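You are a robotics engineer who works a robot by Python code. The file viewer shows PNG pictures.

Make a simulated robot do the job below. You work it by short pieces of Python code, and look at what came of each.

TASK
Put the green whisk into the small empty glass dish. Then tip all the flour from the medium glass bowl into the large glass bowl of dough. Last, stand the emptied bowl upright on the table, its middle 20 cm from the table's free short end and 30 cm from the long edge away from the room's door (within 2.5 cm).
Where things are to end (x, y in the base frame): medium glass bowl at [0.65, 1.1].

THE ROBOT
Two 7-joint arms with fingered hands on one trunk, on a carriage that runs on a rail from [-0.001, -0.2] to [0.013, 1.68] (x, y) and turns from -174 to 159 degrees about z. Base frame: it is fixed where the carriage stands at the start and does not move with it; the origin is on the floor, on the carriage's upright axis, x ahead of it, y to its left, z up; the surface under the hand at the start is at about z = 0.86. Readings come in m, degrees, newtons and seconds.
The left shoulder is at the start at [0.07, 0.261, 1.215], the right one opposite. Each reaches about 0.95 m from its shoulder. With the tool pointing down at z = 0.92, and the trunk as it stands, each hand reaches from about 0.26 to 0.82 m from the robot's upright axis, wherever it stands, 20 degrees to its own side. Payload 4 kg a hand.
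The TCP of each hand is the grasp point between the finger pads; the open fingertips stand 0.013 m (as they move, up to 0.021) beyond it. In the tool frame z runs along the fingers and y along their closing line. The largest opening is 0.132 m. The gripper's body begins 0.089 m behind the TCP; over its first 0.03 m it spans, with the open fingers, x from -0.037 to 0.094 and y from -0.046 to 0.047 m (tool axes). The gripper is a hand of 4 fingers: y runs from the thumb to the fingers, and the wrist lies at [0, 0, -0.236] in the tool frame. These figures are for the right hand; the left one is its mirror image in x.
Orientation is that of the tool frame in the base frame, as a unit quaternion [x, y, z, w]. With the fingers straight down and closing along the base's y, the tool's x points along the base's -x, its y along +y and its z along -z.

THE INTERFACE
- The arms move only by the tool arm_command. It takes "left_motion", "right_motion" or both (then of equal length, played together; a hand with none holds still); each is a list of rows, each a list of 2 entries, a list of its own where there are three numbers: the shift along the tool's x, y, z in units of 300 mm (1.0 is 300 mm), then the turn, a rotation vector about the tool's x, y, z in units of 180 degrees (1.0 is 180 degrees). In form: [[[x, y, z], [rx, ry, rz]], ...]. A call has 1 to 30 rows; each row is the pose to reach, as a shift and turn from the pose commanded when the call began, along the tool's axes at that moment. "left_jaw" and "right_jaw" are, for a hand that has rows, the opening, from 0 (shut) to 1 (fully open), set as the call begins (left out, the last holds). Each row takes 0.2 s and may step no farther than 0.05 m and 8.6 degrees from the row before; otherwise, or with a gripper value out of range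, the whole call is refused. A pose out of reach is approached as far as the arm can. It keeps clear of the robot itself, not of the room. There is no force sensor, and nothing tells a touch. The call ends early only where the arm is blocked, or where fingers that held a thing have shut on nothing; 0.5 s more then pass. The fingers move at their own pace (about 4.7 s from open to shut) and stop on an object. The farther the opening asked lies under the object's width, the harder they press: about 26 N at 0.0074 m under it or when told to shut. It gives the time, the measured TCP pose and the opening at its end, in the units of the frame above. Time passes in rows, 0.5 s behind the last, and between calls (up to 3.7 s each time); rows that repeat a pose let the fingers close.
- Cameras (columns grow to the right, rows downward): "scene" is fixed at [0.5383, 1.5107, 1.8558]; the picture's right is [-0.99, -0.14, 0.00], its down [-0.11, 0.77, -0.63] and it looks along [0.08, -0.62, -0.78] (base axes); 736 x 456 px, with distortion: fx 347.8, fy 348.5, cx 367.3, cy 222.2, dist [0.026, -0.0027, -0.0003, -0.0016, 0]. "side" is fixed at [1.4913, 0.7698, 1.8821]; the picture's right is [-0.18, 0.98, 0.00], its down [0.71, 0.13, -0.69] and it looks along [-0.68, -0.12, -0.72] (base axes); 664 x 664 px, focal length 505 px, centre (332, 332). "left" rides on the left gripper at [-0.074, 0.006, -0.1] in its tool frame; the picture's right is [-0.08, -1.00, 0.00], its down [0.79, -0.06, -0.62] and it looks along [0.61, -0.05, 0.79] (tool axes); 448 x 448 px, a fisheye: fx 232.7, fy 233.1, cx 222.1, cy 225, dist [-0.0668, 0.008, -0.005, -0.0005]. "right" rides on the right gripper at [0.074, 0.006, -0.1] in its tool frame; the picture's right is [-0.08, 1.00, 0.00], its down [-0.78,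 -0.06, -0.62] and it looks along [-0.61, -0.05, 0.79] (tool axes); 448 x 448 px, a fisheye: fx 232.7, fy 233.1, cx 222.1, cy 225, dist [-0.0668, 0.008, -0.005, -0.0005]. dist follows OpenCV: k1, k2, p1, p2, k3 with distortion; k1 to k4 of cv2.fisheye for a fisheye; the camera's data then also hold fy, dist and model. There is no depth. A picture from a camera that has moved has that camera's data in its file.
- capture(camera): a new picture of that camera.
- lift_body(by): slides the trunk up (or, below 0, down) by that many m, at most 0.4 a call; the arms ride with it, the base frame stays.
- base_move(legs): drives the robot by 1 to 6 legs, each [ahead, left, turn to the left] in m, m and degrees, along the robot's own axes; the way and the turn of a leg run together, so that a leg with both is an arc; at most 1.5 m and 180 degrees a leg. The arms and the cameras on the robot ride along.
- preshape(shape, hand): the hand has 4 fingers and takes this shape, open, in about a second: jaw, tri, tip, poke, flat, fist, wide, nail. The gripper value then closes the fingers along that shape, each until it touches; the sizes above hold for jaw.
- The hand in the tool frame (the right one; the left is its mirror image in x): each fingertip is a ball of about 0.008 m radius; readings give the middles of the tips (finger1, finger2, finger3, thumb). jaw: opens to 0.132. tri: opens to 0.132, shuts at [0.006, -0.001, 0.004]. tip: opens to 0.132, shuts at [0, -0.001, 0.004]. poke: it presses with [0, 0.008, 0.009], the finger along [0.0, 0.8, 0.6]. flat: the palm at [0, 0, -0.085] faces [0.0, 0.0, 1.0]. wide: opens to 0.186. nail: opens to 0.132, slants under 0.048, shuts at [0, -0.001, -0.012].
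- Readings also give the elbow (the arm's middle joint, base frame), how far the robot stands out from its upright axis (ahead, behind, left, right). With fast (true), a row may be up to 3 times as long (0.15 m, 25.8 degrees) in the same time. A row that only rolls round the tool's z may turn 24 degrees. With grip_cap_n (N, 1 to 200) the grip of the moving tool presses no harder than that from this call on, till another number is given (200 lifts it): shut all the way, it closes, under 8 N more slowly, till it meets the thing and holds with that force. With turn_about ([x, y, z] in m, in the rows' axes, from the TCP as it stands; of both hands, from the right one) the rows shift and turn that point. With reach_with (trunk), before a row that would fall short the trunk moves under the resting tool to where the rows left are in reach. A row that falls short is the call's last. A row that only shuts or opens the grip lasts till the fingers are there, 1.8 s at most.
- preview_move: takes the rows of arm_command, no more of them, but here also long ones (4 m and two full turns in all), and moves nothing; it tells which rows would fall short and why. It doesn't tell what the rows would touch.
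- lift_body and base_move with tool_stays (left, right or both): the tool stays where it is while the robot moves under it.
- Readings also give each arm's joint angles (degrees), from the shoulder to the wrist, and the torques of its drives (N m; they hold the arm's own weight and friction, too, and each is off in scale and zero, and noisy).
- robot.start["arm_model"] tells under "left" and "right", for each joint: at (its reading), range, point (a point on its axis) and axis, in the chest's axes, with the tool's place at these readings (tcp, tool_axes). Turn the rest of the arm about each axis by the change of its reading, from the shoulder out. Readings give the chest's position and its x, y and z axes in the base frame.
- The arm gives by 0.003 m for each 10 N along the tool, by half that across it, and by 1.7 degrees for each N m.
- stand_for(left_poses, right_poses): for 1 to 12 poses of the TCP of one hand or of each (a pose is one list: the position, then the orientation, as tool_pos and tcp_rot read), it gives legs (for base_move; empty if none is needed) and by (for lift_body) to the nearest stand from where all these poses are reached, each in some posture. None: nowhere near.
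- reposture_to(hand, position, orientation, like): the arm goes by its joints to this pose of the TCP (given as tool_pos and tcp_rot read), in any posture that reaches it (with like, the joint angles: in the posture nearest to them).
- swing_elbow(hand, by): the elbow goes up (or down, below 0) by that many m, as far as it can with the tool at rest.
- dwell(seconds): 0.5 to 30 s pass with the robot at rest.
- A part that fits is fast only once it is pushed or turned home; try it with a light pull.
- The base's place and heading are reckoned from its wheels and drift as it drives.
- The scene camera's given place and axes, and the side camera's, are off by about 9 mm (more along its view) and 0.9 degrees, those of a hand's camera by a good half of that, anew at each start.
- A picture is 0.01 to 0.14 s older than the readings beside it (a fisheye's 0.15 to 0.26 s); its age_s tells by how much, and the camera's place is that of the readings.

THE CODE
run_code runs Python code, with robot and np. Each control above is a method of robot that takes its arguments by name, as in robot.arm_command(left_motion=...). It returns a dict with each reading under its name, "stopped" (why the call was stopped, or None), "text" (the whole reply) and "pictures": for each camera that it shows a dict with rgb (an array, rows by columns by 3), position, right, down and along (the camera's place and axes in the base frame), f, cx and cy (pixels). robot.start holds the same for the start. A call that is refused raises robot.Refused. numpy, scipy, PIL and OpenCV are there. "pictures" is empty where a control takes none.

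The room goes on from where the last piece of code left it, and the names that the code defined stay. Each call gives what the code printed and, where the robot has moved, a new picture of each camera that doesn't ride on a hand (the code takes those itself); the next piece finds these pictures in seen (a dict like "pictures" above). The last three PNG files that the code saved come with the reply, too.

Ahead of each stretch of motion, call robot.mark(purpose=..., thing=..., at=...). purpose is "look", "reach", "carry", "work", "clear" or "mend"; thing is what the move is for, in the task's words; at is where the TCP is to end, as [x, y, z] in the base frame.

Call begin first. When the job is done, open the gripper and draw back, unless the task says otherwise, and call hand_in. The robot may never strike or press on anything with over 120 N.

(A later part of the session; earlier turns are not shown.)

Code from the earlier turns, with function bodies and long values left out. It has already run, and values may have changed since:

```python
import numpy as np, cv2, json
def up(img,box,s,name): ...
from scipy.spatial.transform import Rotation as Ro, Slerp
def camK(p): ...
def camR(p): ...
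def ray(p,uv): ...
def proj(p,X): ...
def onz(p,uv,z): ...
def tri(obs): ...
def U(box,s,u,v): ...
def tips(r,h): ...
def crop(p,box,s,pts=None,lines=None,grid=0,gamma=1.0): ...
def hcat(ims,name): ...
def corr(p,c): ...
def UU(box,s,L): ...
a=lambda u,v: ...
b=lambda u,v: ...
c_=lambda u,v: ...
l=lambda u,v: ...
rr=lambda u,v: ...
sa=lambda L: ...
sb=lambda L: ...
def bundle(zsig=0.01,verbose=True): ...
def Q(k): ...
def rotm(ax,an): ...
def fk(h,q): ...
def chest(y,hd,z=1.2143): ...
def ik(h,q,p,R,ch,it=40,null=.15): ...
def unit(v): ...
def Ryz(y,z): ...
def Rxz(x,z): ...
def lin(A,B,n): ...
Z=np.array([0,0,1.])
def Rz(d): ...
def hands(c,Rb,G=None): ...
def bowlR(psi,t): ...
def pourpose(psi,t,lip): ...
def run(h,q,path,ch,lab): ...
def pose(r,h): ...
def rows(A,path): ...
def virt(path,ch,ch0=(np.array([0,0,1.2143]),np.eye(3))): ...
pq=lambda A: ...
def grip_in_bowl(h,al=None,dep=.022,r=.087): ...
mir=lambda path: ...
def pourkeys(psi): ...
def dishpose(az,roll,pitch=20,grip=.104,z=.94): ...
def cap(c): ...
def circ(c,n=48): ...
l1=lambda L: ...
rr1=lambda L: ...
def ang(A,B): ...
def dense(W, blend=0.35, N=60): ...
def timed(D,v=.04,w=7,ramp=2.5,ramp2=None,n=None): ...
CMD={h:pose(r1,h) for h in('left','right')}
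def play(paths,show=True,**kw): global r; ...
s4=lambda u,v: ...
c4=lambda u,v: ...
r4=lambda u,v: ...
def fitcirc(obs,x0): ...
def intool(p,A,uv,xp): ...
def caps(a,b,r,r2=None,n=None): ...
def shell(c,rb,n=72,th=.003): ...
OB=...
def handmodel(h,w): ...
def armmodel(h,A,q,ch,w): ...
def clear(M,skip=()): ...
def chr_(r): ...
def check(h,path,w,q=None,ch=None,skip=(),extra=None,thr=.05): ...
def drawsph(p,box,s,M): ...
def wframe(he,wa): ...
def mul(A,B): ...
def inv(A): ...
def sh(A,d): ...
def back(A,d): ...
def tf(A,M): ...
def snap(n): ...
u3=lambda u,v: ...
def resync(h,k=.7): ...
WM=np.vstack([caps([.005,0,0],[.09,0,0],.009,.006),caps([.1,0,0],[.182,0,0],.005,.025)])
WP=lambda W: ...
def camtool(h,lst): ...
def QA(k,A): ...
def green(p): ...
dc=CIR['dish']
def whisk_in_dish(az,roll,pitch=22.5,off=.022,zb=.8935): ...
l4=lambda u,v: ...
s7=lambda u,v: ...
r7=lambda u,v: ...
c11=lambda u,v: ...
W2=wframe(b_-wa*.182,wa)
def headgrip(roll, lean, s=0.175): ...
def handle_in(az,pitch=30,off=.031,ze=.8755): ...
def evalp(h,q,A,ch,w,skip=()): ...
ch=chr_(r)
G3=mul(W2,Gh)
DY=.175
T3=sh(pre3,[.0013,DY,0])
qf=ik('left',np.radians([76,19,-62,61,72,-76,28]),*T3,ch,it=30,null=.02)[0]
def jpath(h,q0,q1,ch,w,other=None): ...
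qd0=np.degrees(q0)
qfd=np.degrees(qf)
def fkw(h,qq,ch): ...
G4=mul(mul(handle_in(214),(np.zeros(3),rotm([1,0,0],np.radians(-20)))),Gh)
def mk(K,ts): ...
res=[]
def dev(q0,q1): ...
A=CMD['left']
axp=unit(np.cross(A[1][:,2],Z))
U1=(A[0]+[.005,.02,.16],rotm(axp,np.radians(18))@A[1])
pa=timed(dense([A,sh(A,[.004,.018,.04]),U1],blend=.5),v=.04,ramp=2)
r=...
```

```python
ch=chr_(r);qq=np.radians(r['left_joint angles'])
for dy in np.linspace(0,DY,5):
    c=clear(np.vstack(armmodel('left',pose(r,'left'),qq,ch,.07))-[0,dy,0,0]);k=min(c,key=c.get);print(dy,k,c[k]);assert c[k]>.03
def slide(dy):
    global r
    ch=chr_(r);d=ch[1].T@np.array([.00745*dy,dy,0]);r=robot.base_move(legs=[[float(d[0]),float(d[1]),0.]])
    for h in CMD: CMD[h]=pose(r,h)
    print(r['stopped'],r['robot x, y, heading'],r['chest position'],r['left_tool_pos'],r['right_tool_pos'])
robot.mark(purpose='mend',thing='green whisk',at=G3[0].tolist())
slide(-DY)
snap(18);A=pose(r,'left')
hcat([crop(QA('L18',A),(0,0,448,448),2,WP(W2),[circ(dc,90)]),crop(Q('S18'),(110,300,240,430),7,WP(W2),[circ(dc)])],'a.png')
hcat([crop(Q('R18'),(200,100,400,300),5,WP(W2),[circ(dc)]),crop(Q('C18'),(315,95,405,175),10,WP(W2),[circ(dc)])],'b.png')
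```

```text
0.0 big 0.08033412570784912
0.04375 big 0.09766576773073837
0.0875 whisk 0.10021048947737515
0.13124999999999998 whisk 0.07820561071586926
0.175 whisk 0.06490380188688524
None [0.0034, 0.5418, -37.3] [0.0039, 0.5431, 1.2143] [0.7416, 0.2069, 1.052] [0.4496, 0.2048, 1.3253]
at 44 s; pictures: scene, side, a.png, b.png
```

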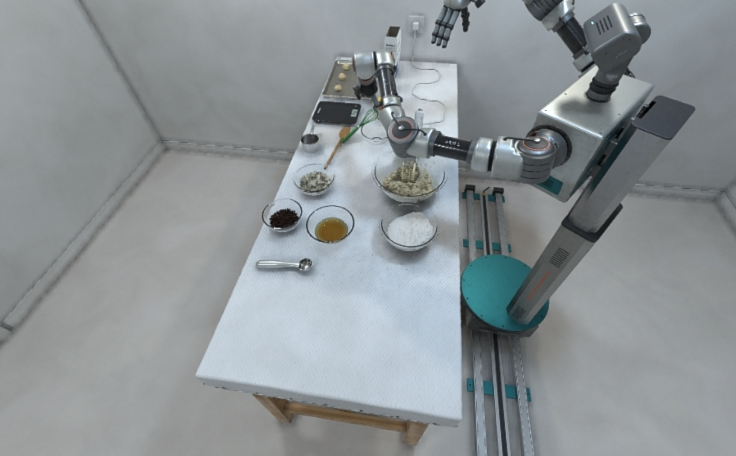

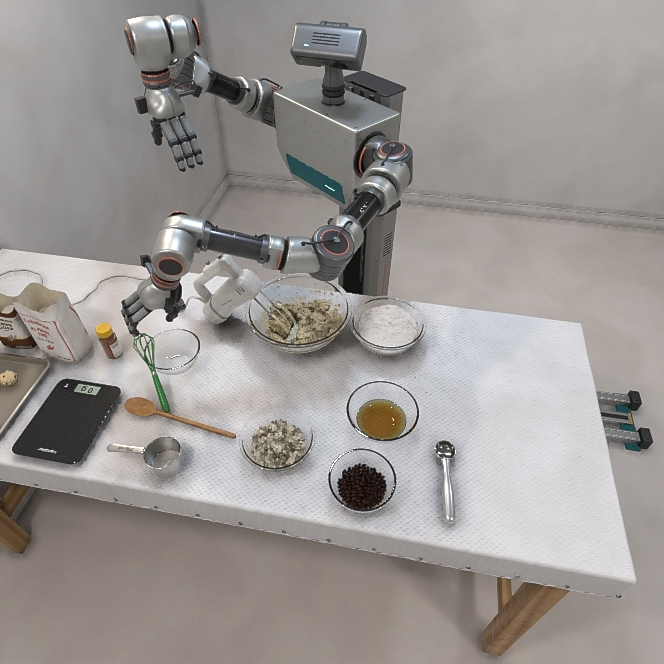

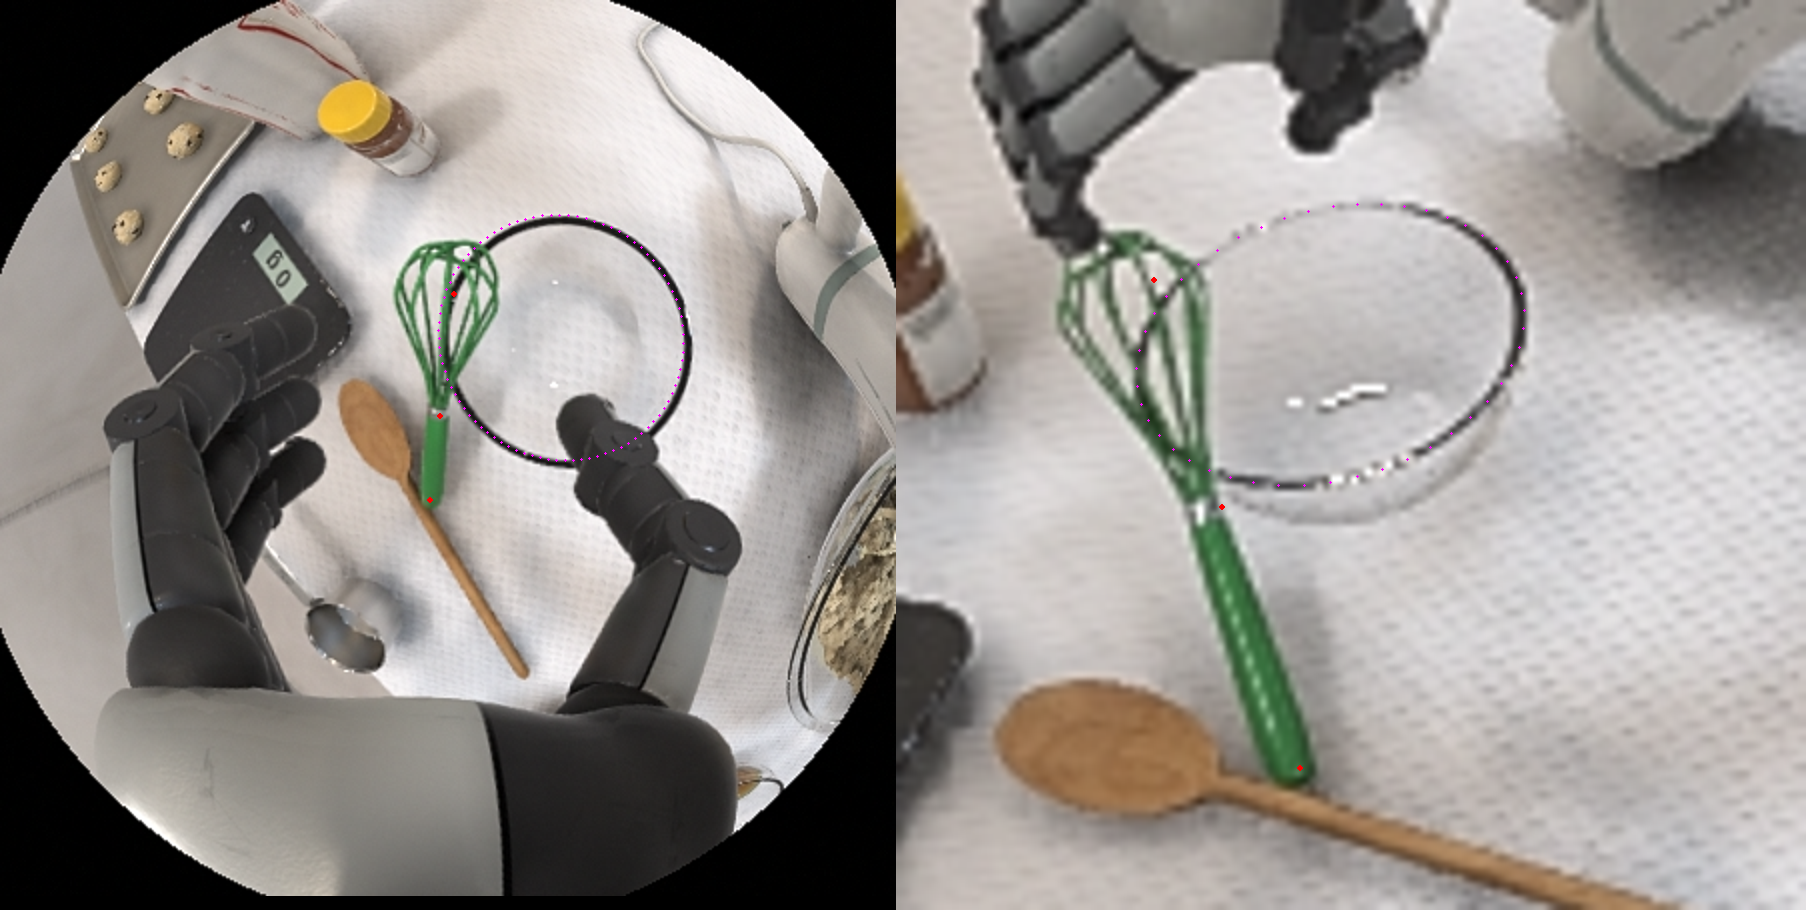

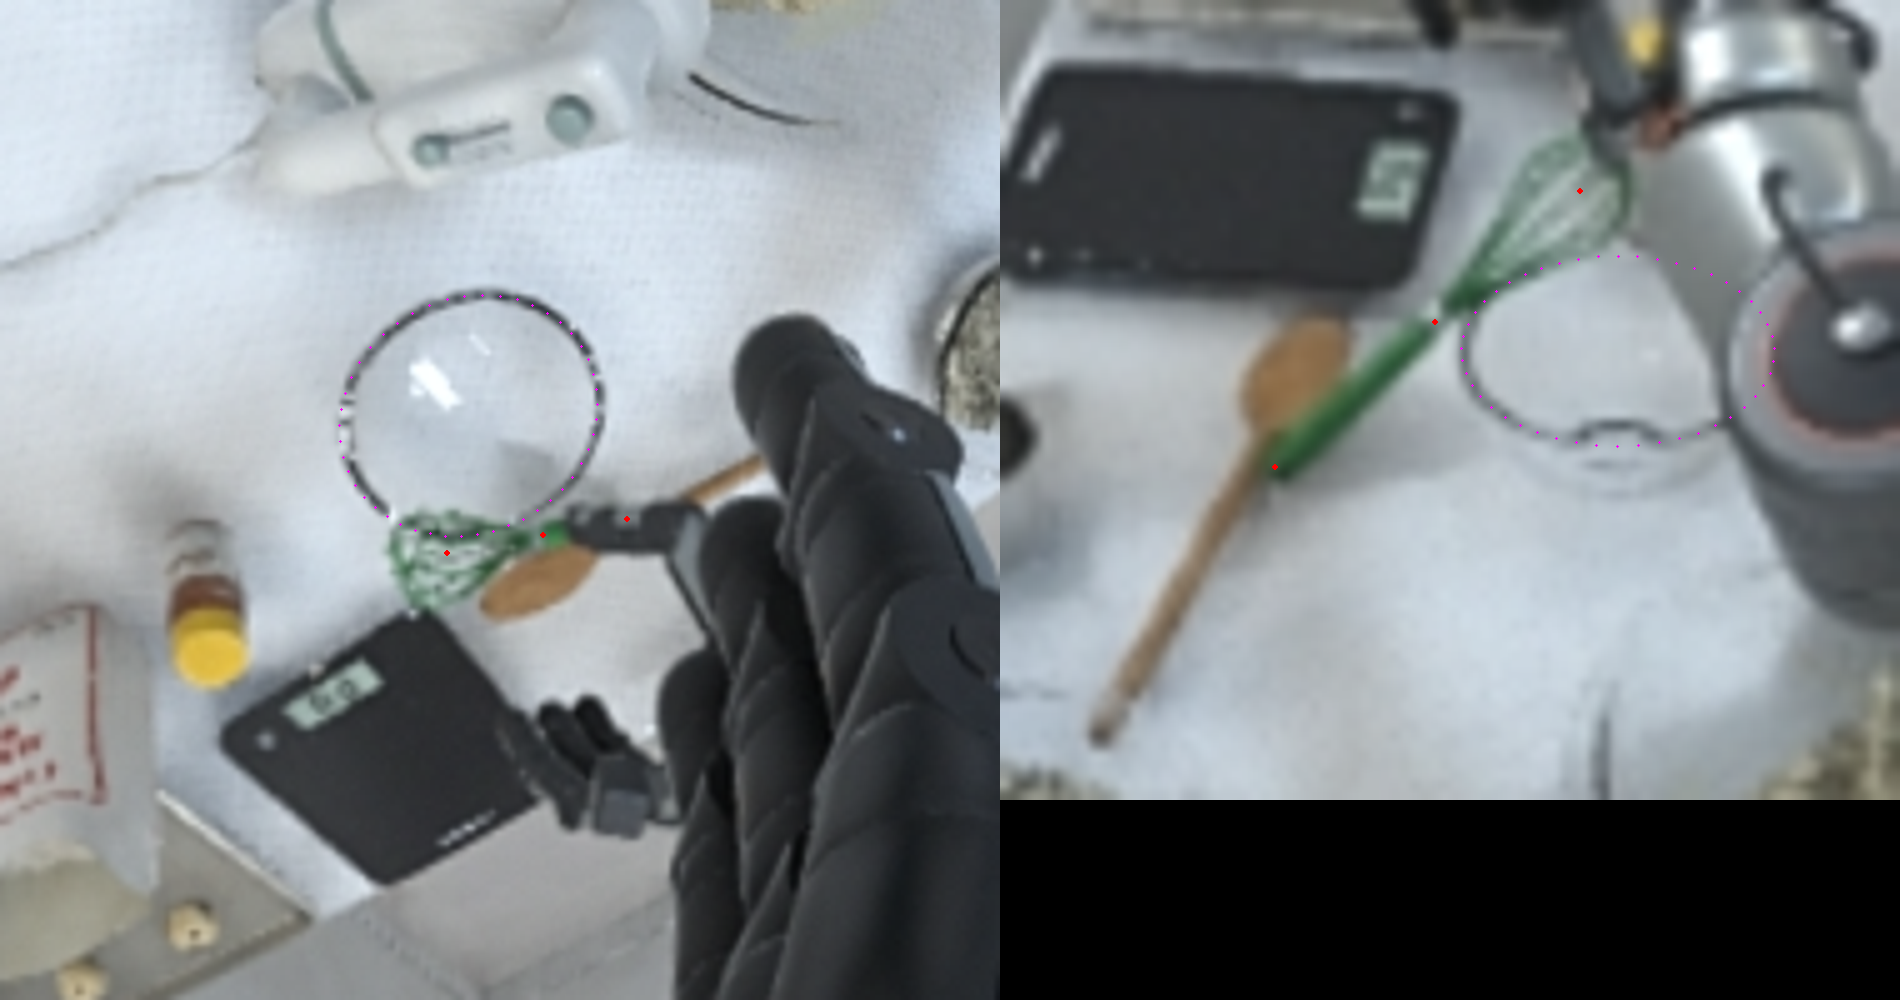

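```python
LA=QA('L18',A);SA=Q('S18');CA=Q('C18');u2=lambda u,v:U((0,0),2,u,v);s7=lambda u,v:U((110,300),7,u-896,v);c10=lambda u,v:U((315,95),10,u-1000,v)
def tri_on(p,uv,others):
    X=tri([(p,uv)]+others);o=np.array(p['position']);d=ray(p,uv)[0];print(X);return o+d*((X[0]-o)@d)
b_=tri_on(LA,u2(446,294),[(SA,s7(1134,294)),(CA,c10(1578,190))])
f_=tri_on(LA,u2(437,412),[(SA,s7(1206,508)),(CA,c10(1438,314))])
e=tri_on(LA,u2(431,498),[(SA,s7(1293,768)),(CA,c10(1280,465))])
print(b_,f_,e);wa=unit(b_-e);W2=wframe(b_-wa*.182,wa);OB['whisk']=tf(W2,WM)
Gh=headgrip(22,14,.174);G3=mul(W2,Gh)
pa=timed(dense([CMD['left'],back(G3,.05),G3],blend=.4),v=.025,ramp=1.5,ramp2=2)
check('left',pa,.07,thr=.06)
o=robot.preview_move(left_motion=rows(CMD['left'],pa))['text'];assert o.startswith('every'),o
robot.mark(purpose='mend',thing='green whisk',at=G3[0].tolist())
play({'left':pa})
snap(19);A=CMD['left']
hcat([crop(QA('L19',A),(0,0,448,448),2,WP(W2),[circ(dc,90)]),crop(Q('S19'),(110,300,240,430),7,WP(W2),[circ(dc)])],'a.png')
```

```text
(array([0.7376, 0.1602, 0.9637]), array([0.0019, 0.0018, 0.0019]))
(array([0.7945, 0.2015, 0.9221]), array([0.0016, 0.0017, 0.0013]))
(array([0.8608, 0.2493, 0.8694]), array([0.0013, 0.0014, 0.0007]))
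[0.7382 0.162  0.9634] [0.7941 0.2031 0.922 ] [0.8603 0.2505 0.8694]
left ikerr 0.0000 margin 33 [ 77.  17. -66.  55.  77. -73.  25.] {('hand', 'whisk'): (0.0106, 5), ('hand', 'dish'): (0.0434, 5)}
left n 6 pos [0.7449 0.1658 0.9611] err [ 0.0005 -0.0006 -0.0006] 0.21 grip 0.07 q [75.7, 16.6, -63.4, 55.4, 74.8, -74.7, 24.8] elbow [0.552, 0.555, 1.137] tau [27.22, 1.02, 6.18, 3.65, -0.81, 0.62, 0.04]
t 45.3 stopped None chest [0.0044, 0.542, 1.216] ["left joints allow a turn about the tool's z of"]
at 45 s; pictures: scene, side, a.png
```

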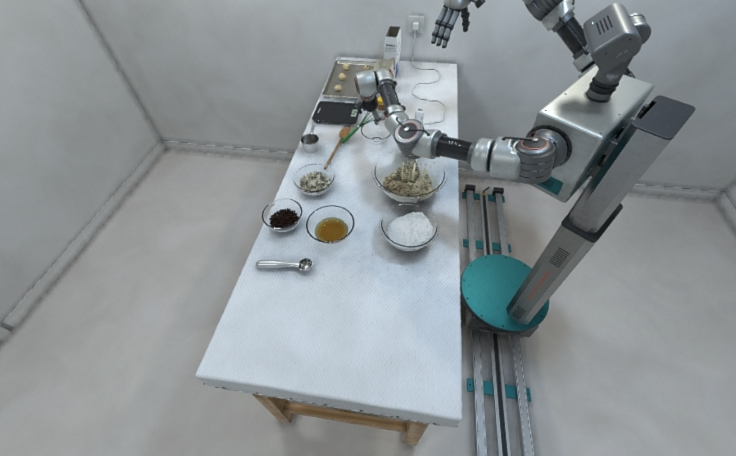

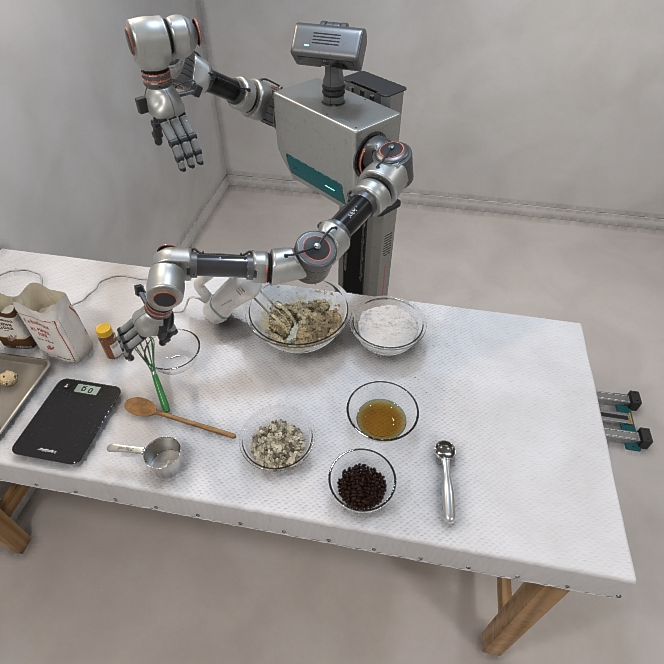

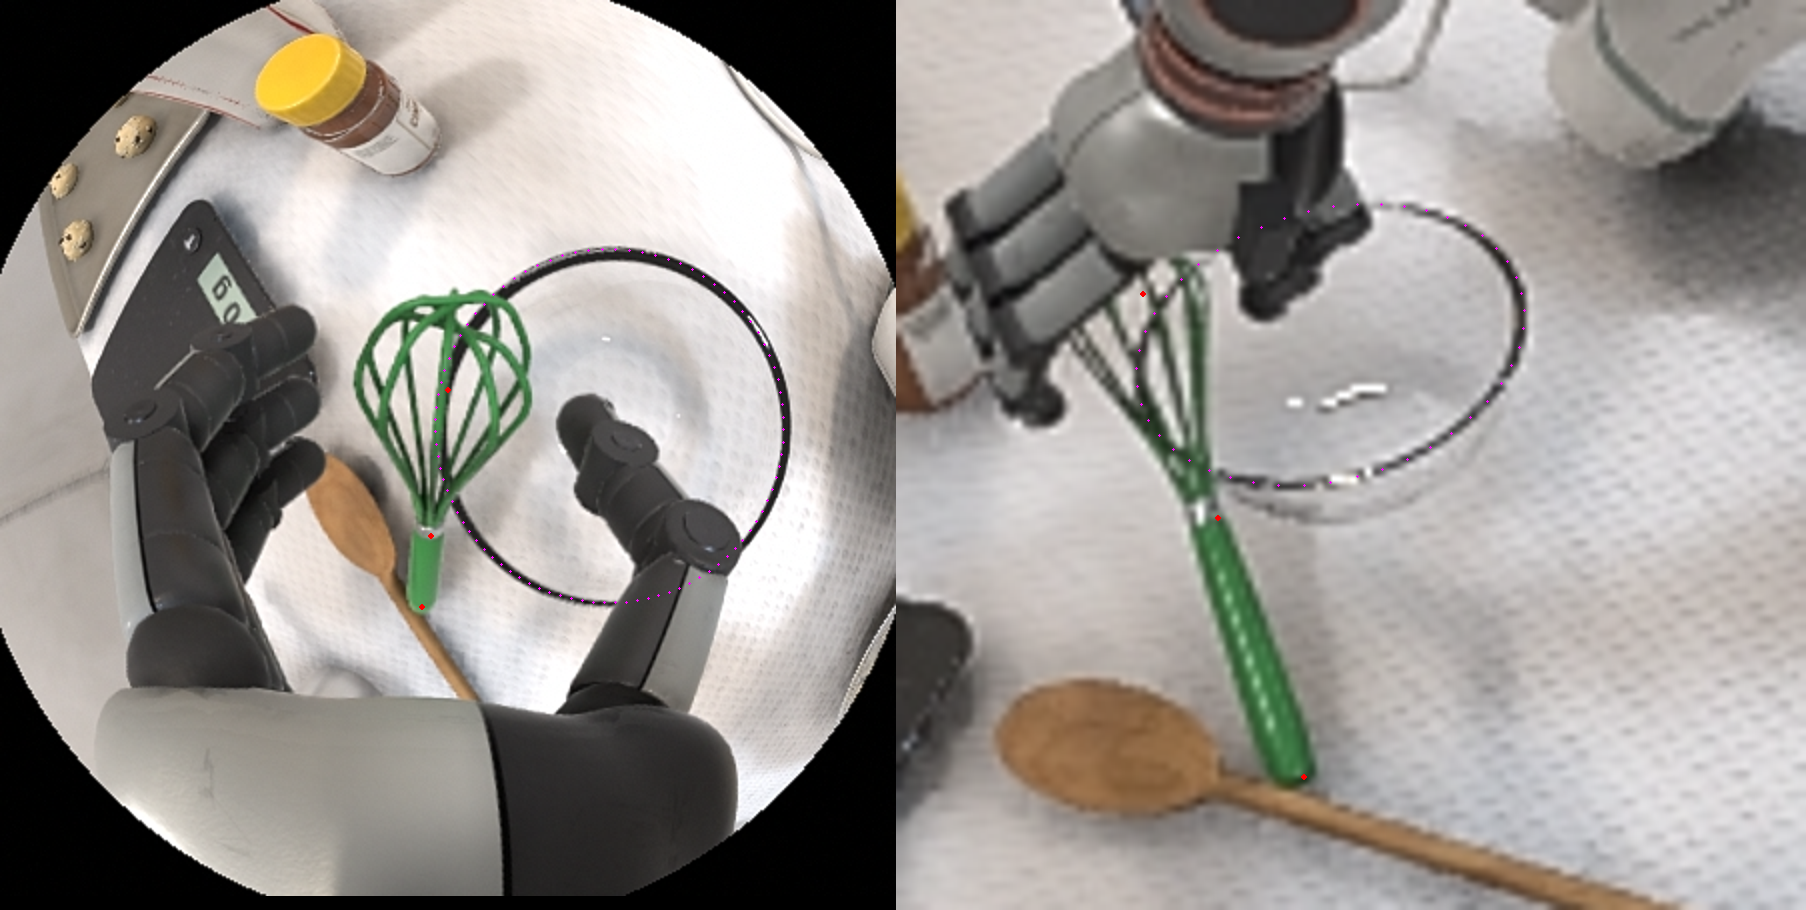

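```python
robot.mark(purpose='mend',thing='green whisk',at=G3[0].tolist())
play({'left':[CMD['left']]},left_jaw=0.0,grip_cap_n=10);print(r['left_fingertips'])
snap(20);A=CMD['left']
hcat([crop(QA('L20',A),(0,0,448,448),2,WP(W2),[circ(dc,90)]),crop(Q('S20'),(110,300,240,430),7,WP(W2),[circ(dc)])],'a.png')
OB.pop('whisk');LD=tf(inv(Gh),WM)
for az,rl in[(214,-20),(218,-15),(218,-25),(222,-15)]:
    W4=mul(handle_in(az),(np.zeros(3),rotm([1,0,0],np.radians(rl))));G4=mul(W4,Gh)
    pa=timed(dense([A,sh(A,[-.012,-.008,.08]),sh(G4,Z*.07),G4],blend=[.3,.3]),v=.03,w=6)
    print(az,rl,G4[0],len(pa));check('left',pa,.06,thr=.07,extra=LD)
    print(robot.preview_move(left_motion=rows(A,pa+[back(G4,.08)]))['text'].split('\nleft fing')[0])
```

```text
left n 1 pos [0.745  0.1659 0.9613] err [ 0.0006 -0.0005 -0.0004] 0.43 grip 0.0351 q [75.7, 16.6, -63.4, 55.5, 74.7, -74.7, 24.9] elbow [0.5503, 0.5542, 1.1363] tau [27.6, 0.53, 6.02, 3.75, -0.65, 0.54, 0.02]
t 48.0 stopped None chest [0.0043, 0.5419, 1.216] ["left joints allow a turn about the tool's z of"]
[[-0.0224, 0.0241, 0.005], [0.0009, 0.0276, 0.0046], [0.0229, 0.0193, 0.0053], [0.0005, -0.0275, 0.0031]]
214 -20 [0.6126 0.1438 0.9649] 11
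left ikerr 0.0000 margin 21 [ 82.   9. -74.  56.  88. -89.  28.] {('hand', 'dish'): (0.0399, 10), ('load', 'table'): (0.0097, 0), ('load', 'dish'): (0.0027, 10), ('hand', 'mixer'): (0.0415, 10), ('load', 'mixer'): (0.0659, 8), ('arm', 'mixer'): (0.0512, 10)}
every row is in reach
218 -15 [0.6174 0.1373 0.965 ] 11
left ikerr 0.0000 margin 26 [ 80.  12. -73.  64.  83. -84.  38.] {('hand', 'dish'): (0.0408, 10), ('load', 'table'): (0.0096, 0), ('load', 'dish'): (0.0028, 10), ('hand', 'mixer'): (0.0398, 10), ('arm', 'mixer'): (0.0464, 10)}
every row is in reach
218 -25 [0.6176 0.1369 0.9649] 11
left ikerr 0.0000 margin 18 [ 84.   1. -73.  40.  89. -92.  23.] {('hand', 'dish'): (0.039, 10), ('load', 'table'): (0.0097, 0), ('load', 'dish'): (0.0028, 10), ('hand', 'mixer'): (0.0509, 10), ('arm', 'mixer'): (0.0461, 10), ('hand', 'jar'): (0.0638, 10)}
every row is in reach
222 -15 [0.6228 0.131  0.965 ] 11
left ikerr 0.0000 margin 27 [ 80.  11. -73.  62.  82. -83.  41.] {('hand', 'dish'): (0.0408, 10), ('load', 'table'): (0.0095, 0), ('load', 'dish'): (0.0028, 10), ('hand', 'mixer'): (0.0447, 10), ('hand', 'jar'): (0.0626, 10), ('arm', 'mixer'): (0.0446, 10)}
every row is in reach
at 48 s; pictures: scene, side, a.png
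```

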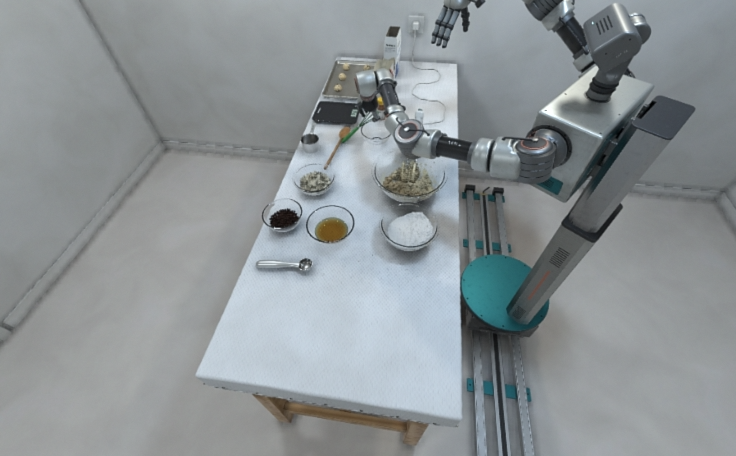

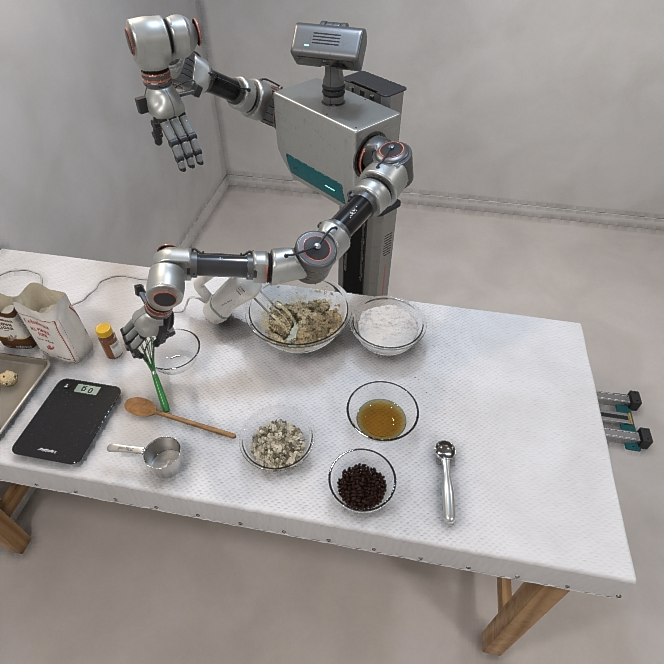

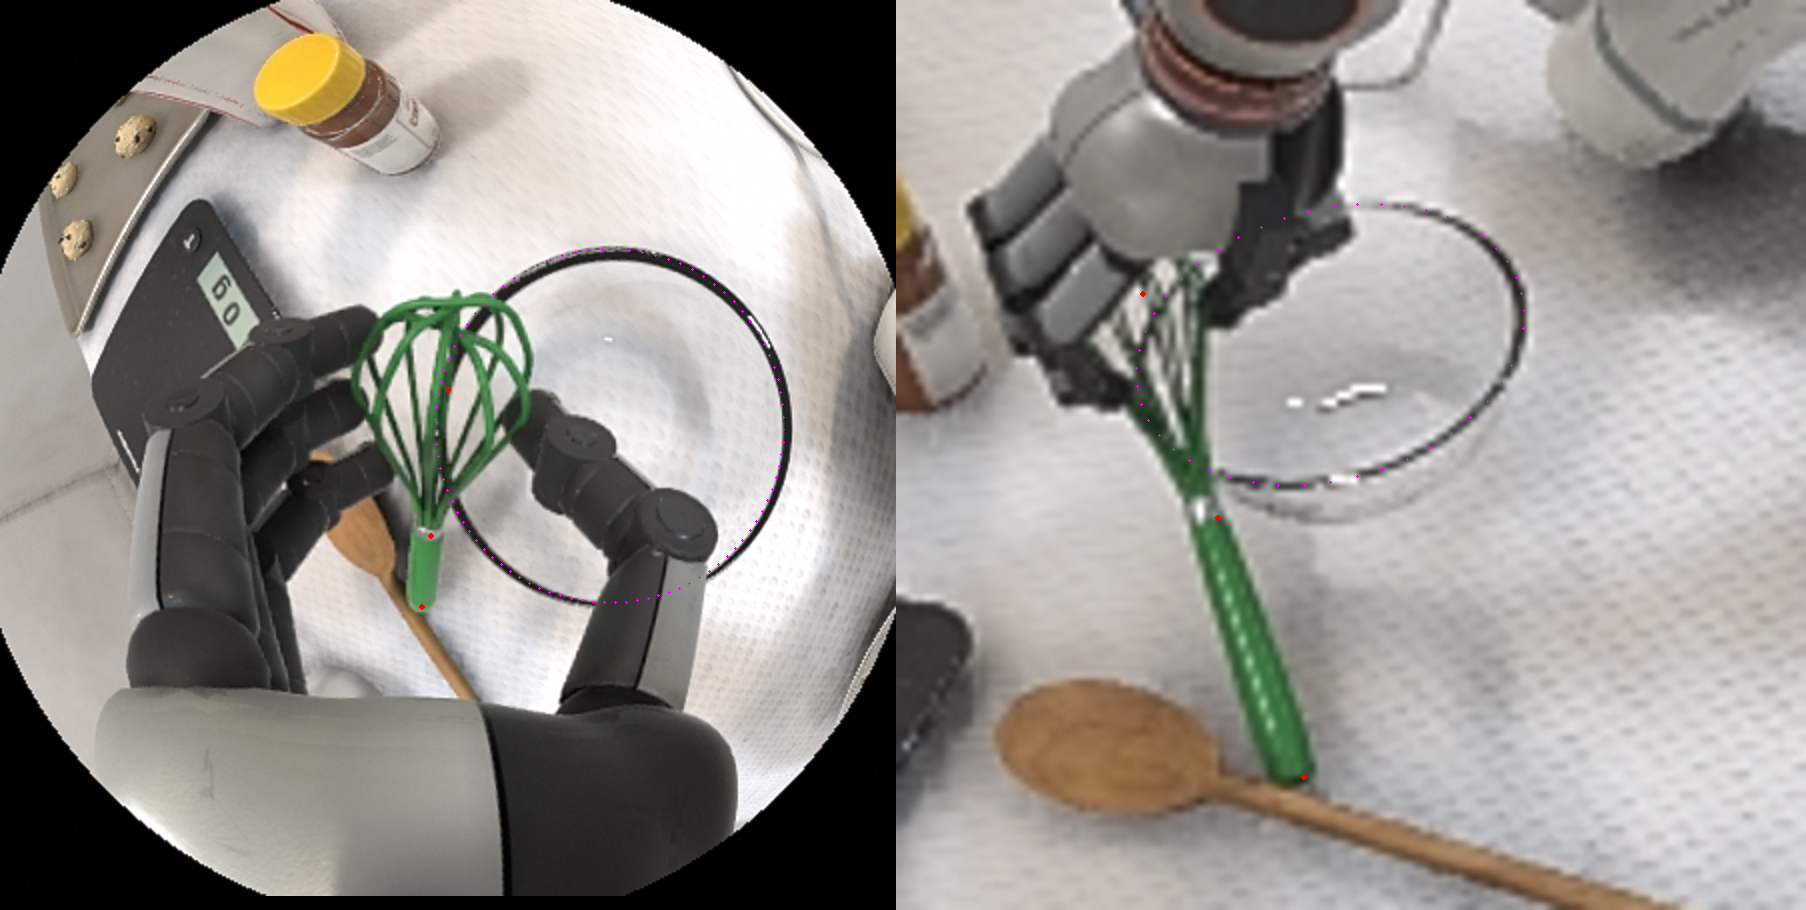

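```python
W4=mul(handle_in(219,24,.040,.883),(np.zeros(3),rotm([1,0,0],np.radians(-20))));G4=mul(W4,Gh)
pa=timed(dense([A,(A[0]+[-.008,-.006,.075],lin(A,G4,3)[0][1]),sh(G4,Z*.075),sh(G4,Z*.014)],blend=[.3,.3]),v=.028,w=6,ramp=2.5,ramp2=3)
check('left',pa[2:]+[G4],.066,thr=.07,extra=LD);check('left',pa[2:-2],.04,thr=.07,extra=LD)
o=robot.preview_move(left_motion=rows(A,pa+[G4]))['text'];assert o.startswith('every'),o
q=np.radians(r['left_joint angles'])
for B in pa+[G4]: q,e,m,c=evalp('left',q,B,chr_(r),.066,skip=('dish',))
print(c);assert c>.025
robot.mark(purpose='carry',thing='green whisk',at=G4[0].tolist())
play({'left':pa});print(r['left_fingertips'])
snap(21);A=pose(r,'left');Wn=mul(A,inv(Gh))
hcat([crop(QA('L21',A),(0,0,448,448),2,WP(Wn),[circ(dc,90)]),crop(Q('S21'),(110,280,240,410),7,WP(Wn),[circ(dc)])],'a.png')
hcat([crop(Q('R21'),(200,100,400,300),5,WP(Wn),[circ(dc)]),crop(Q('C21'),(335,85,425,165),10,WP(Wn),[circ(dc)])],'b.png')
```

```text
left ikerr 0.0000 margin 21 [ 83.   6. -78.  54.  85. -88.  34.] {('load', 'table'): (0.017, 10), ('load', 'dish'): (0.0003, 10), ('hand', 'mixer'): (0.0429, 10), ('hand', 'dish'): (0.0356, 10), ('arm', 'mixer'): (0.042, 10), ('hand', 'jar'): (0.0617, 10)}
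left ikerr 0.0000 margin 21 [ 84.   6. -75.  54.  84. -91.  34.] {('load', 'table'): (0.0478, 7), ('load', 'dish'): (0.0214, 7), ('hand', 'mixer'): (0.0527, 7), ('hand', 'dish'): (0.057, 7), ('arm', 'mixer'): (0.0604, 7)}
0.04286389038741054
left n 12 pos [0.6202 0.137  0.9714] err [0.001  0.0012 0.0011] 0.06 grip 0.0348 q [80.4, 4.8, -69.1, 53.9, 77.5, -93.0, 33.5] elbow [0.5138, 0.4806, 1.1659] tau [27.22, 0.08, 5.99, 3.09, -0.87, 0.31, 0.04]
t 50.9 stopped None chest [0.0044, 0.5417, 1.2157] ["left joints allow a turn about the tool's z of"]
[[-0.0224, 0.0241, 0.005], [0.0009, 0.0276, 0.0046], [0.0233, 0.0176, 0.0044], [0.0005, -0.0275, 0.0031]]
at 51 s; pictures: scene, side, a.png, b.png
```

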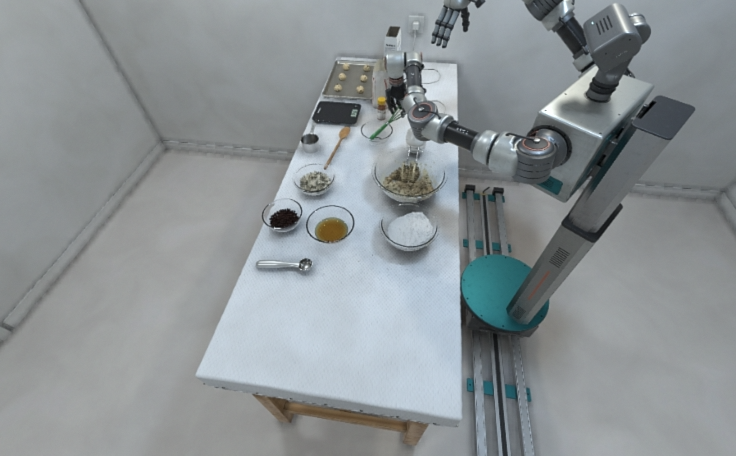

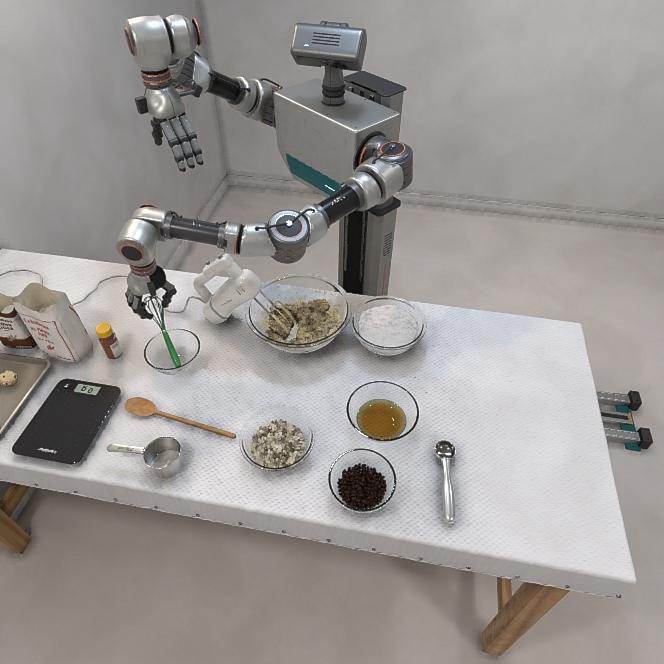

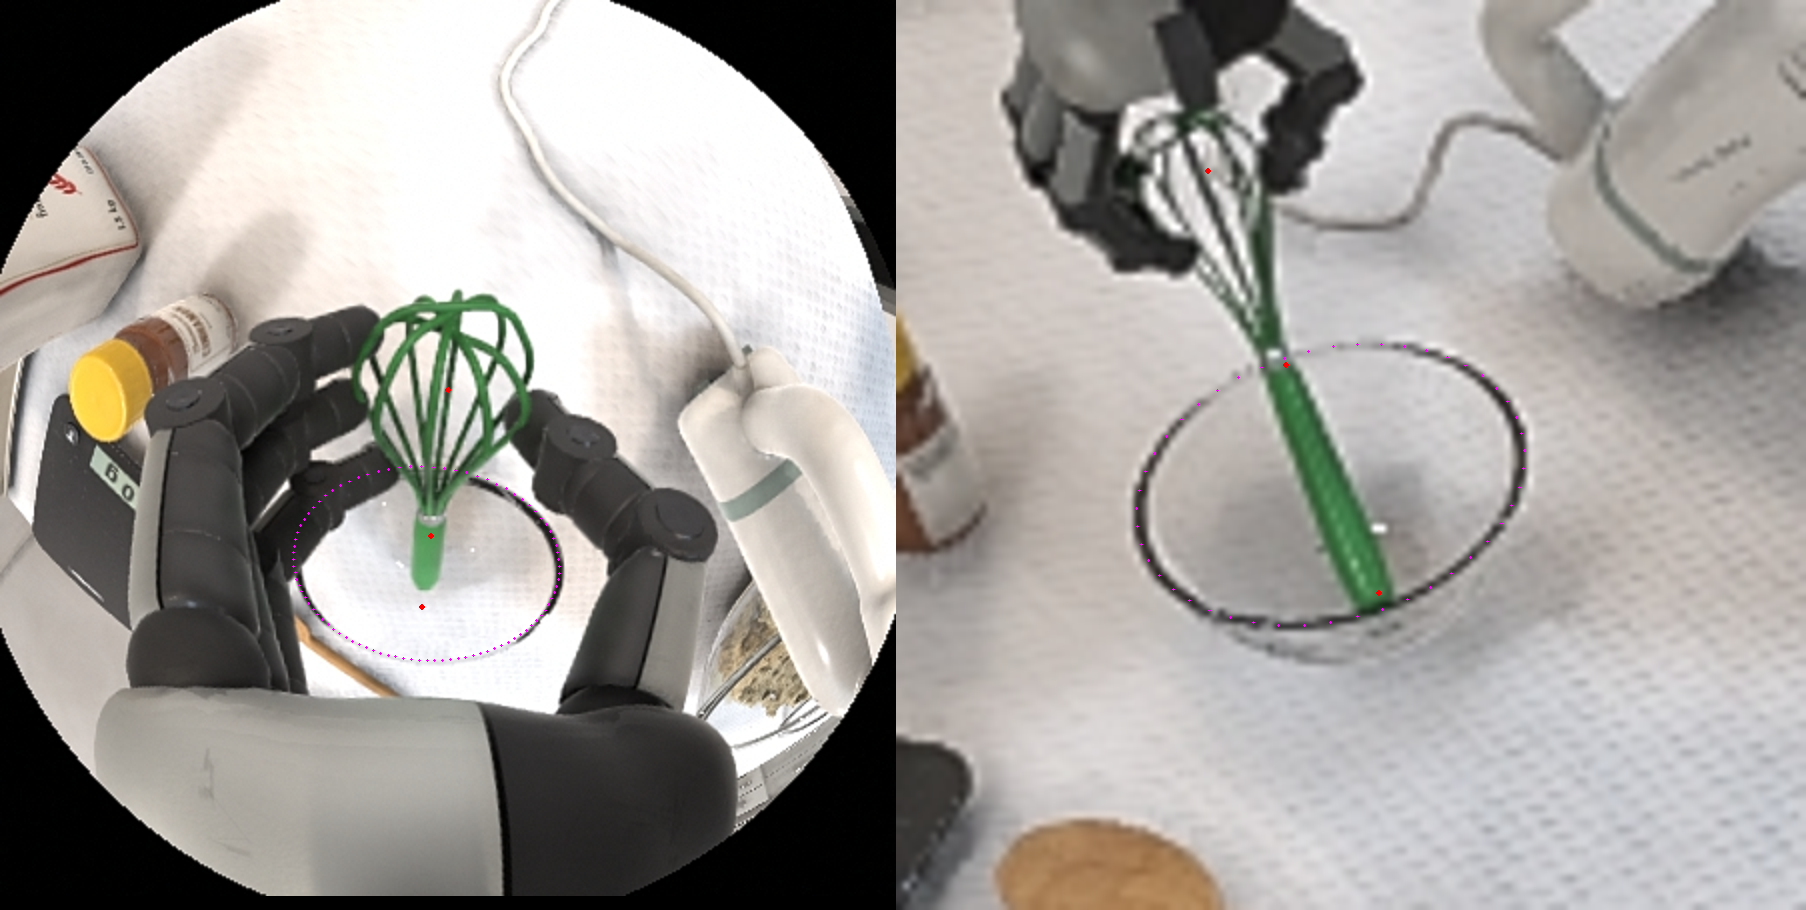

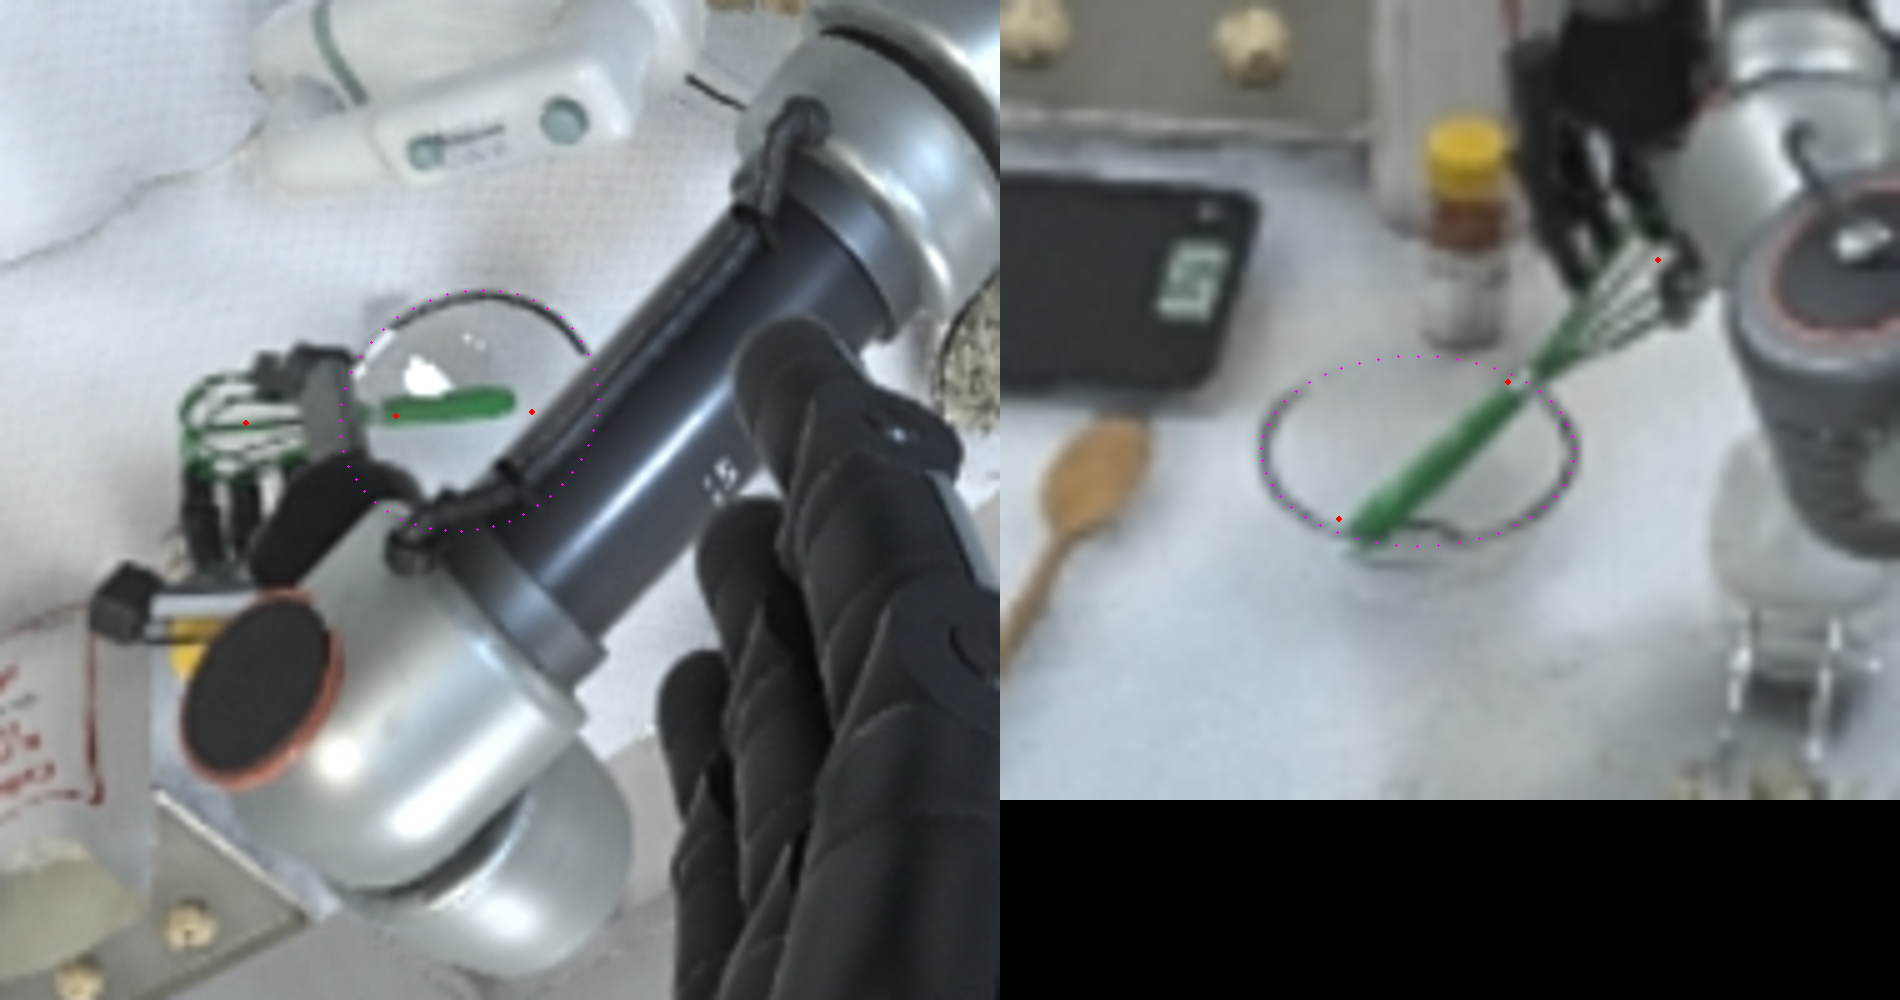

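```python
LA=QA('L21',A);SA=Q('S21');CA=Q('C21');RA=Q('R21');s7=lambda u,v:U((110,280),7,u-896,v);c10=lambda u,v:U((335,85),10,u-1000,v);r5_=lambda u,v:U((200,100),5,u,v)
e=tri([(LA,u2(425,582)),(SA,s7(1378,603)),(CA,c10(1362,535)),(RA,r5_(507,402))]);f_=tri([(LA,u2(431,519)),(SA,s7(1273,356)),(CA,c10(1523,380))]);print(e,f_)
e,f_=e[0],f_[0];wa=unit(f_-e);hd_=unit(wa*[1,1,0]);print(np.degrees(np.arcsin(wa[2])),(e-dc[:3])@hd_,(e-dc[:3])@np.cross(Z,hd_))
s_r=(dc[3]-(e-dc[:3])@hd_)/(wa@hd_);print('over rim',s_r,e+wa*s_r)
dz=float(np.clip((e+wa*s_r)[2]+.004-.9335,.006,.016));print(dz)
B=(CMD['left'][0]-hd_*.006-Z*dz,rotm(np.cross(Z,hd_),np.radians(1.5))@CMD['left'][1])
robot.mark(purpose='carry',thing='green whisk',at=B[0].tolist())
play({'left':timed(dense([CMD['left'],B]),v=.008,ramp=1.5,ramp2=2)})
snap(22)
robot.mark(purpose='clear',thing='green whisk',at=B[0].tolist())
play({'left':[B]},left_jaw=0.53)
snap(23)
hcat([crop(Q('L22'),(100,100,350,350),3),crop(Q('L23'),(100,100,350,350),3)],'a.png')
```

```text
(array([0.7353, 0.2305, 0.8849]), array([0.0014, 0.0019, 0.002 , 0.0022])) (array([0.6687, 0.1756, 0.9356]), array([0.0011, 0.0017, 0.0011]))
30.43158406562354 -0.03131510676849441 0.0006745089673710667
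over rim 0.11703832426481606 [0.6574 0.1663 0.9442]
0.01467619387941832
left n 4 pos [0.6236 0.1405 0.9555] err [-0.0002  0.0009 -0.0001] 0.32 grip 0.0348 q [79.6, 4.4, -70.1, 53.1, 76.2, -92.7, 33.1] elbow [0.5108, 0.4841, 1.1572] tau [25.66, 0.67, 5.18, 2.3, -0.84, 0.01, 0.02]
t 52.2 stopped None chest [0.0039, 0.5416, 1.2157] ["left joints allow a turn about the tool's z of"]
left n 1 pos [0.6244 0.1395 0.9561] err [ 0.0006 -0.0001  0.0005] 0.29 grip 0.0684 q [79.6, 4.3, -70.1, 52.9, 76.3, -92.6, 32.9] elbow [0.511, 0.4817, 1.1599] tau [27.62, -0.17, 5.91, 2.89, -0.8, 0.24, 0.0]
t 53.5 stopped None chest [0.0043, 0.5419, 1.2157] ["left joints allow a turn about the tool's z of"]
at 54 s; pictures: scene, side, a.png
```

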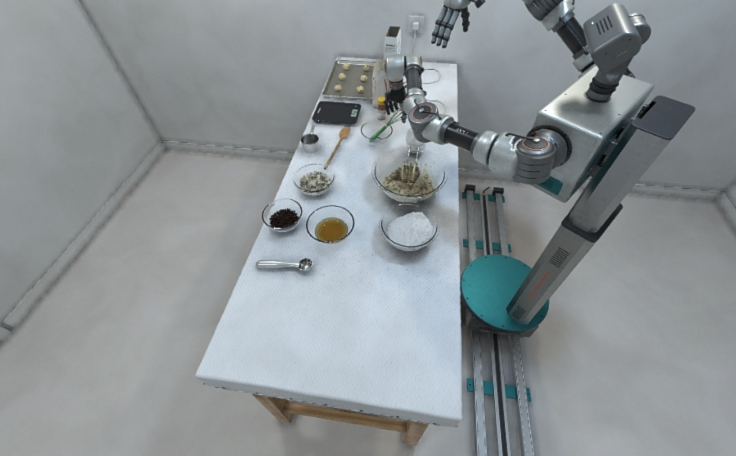

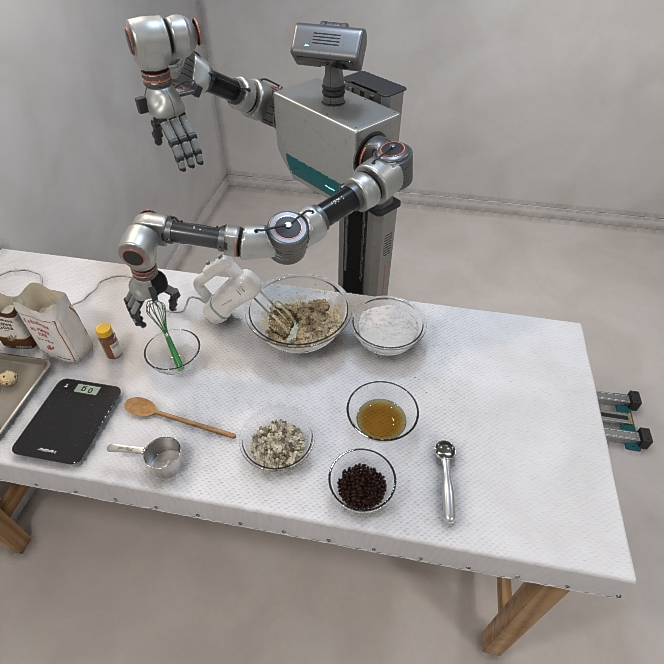

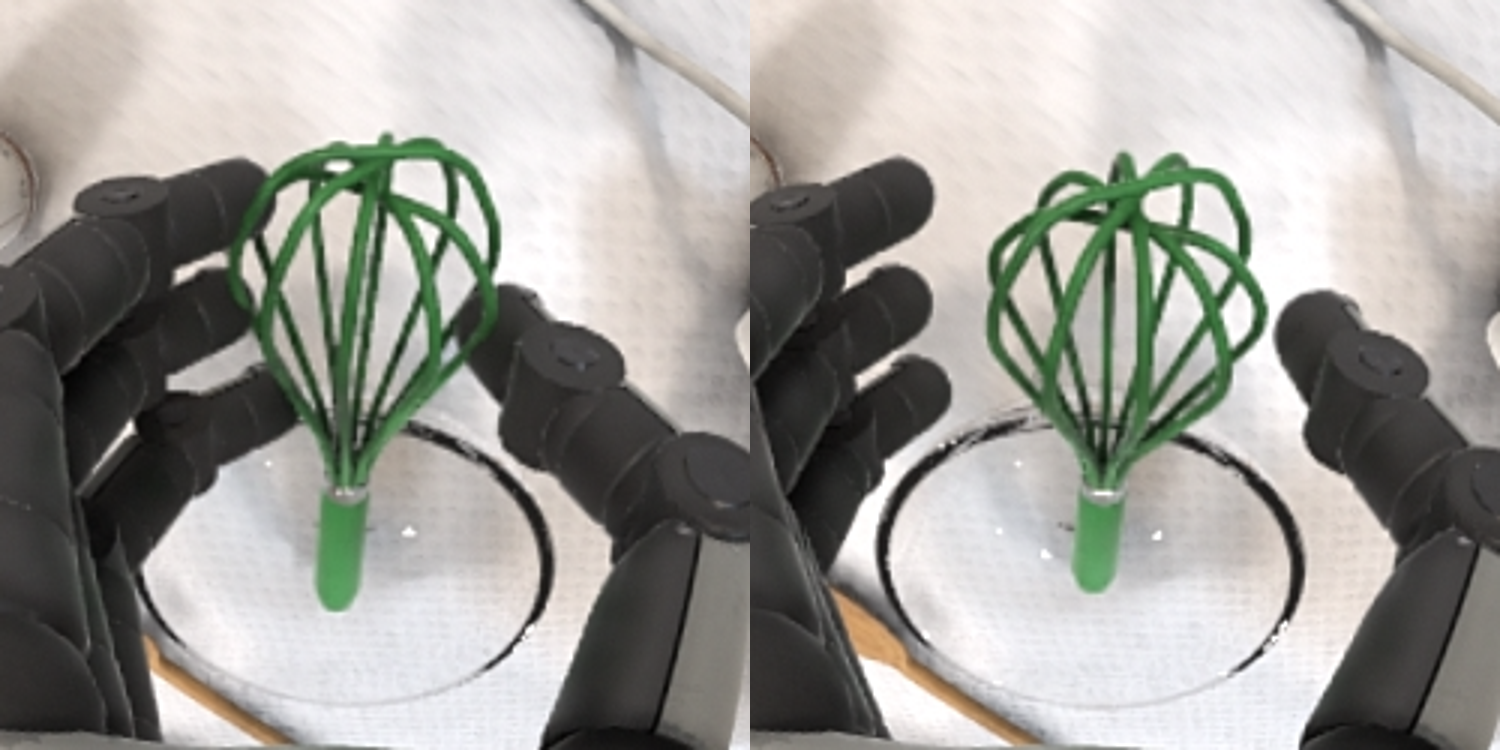

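```python
snap(24);A=pose(r,'left')
hcat([crop(QA('L24',A),(0,0,448,448),2,None,[circ(dc,90)]),crop(Q('S24'),(110,280,240,410),7,None,[circ(dc)])],'a.png')
hcat([crop(Q('R24'),(200,100,400,300),5,None,[circ(dc)]),crop(Q('C24'),(335,85,425,165),10,None,[circ(dc)])],'b.png')
```

```text
at 54 s; pictures: a.png, b.png
```

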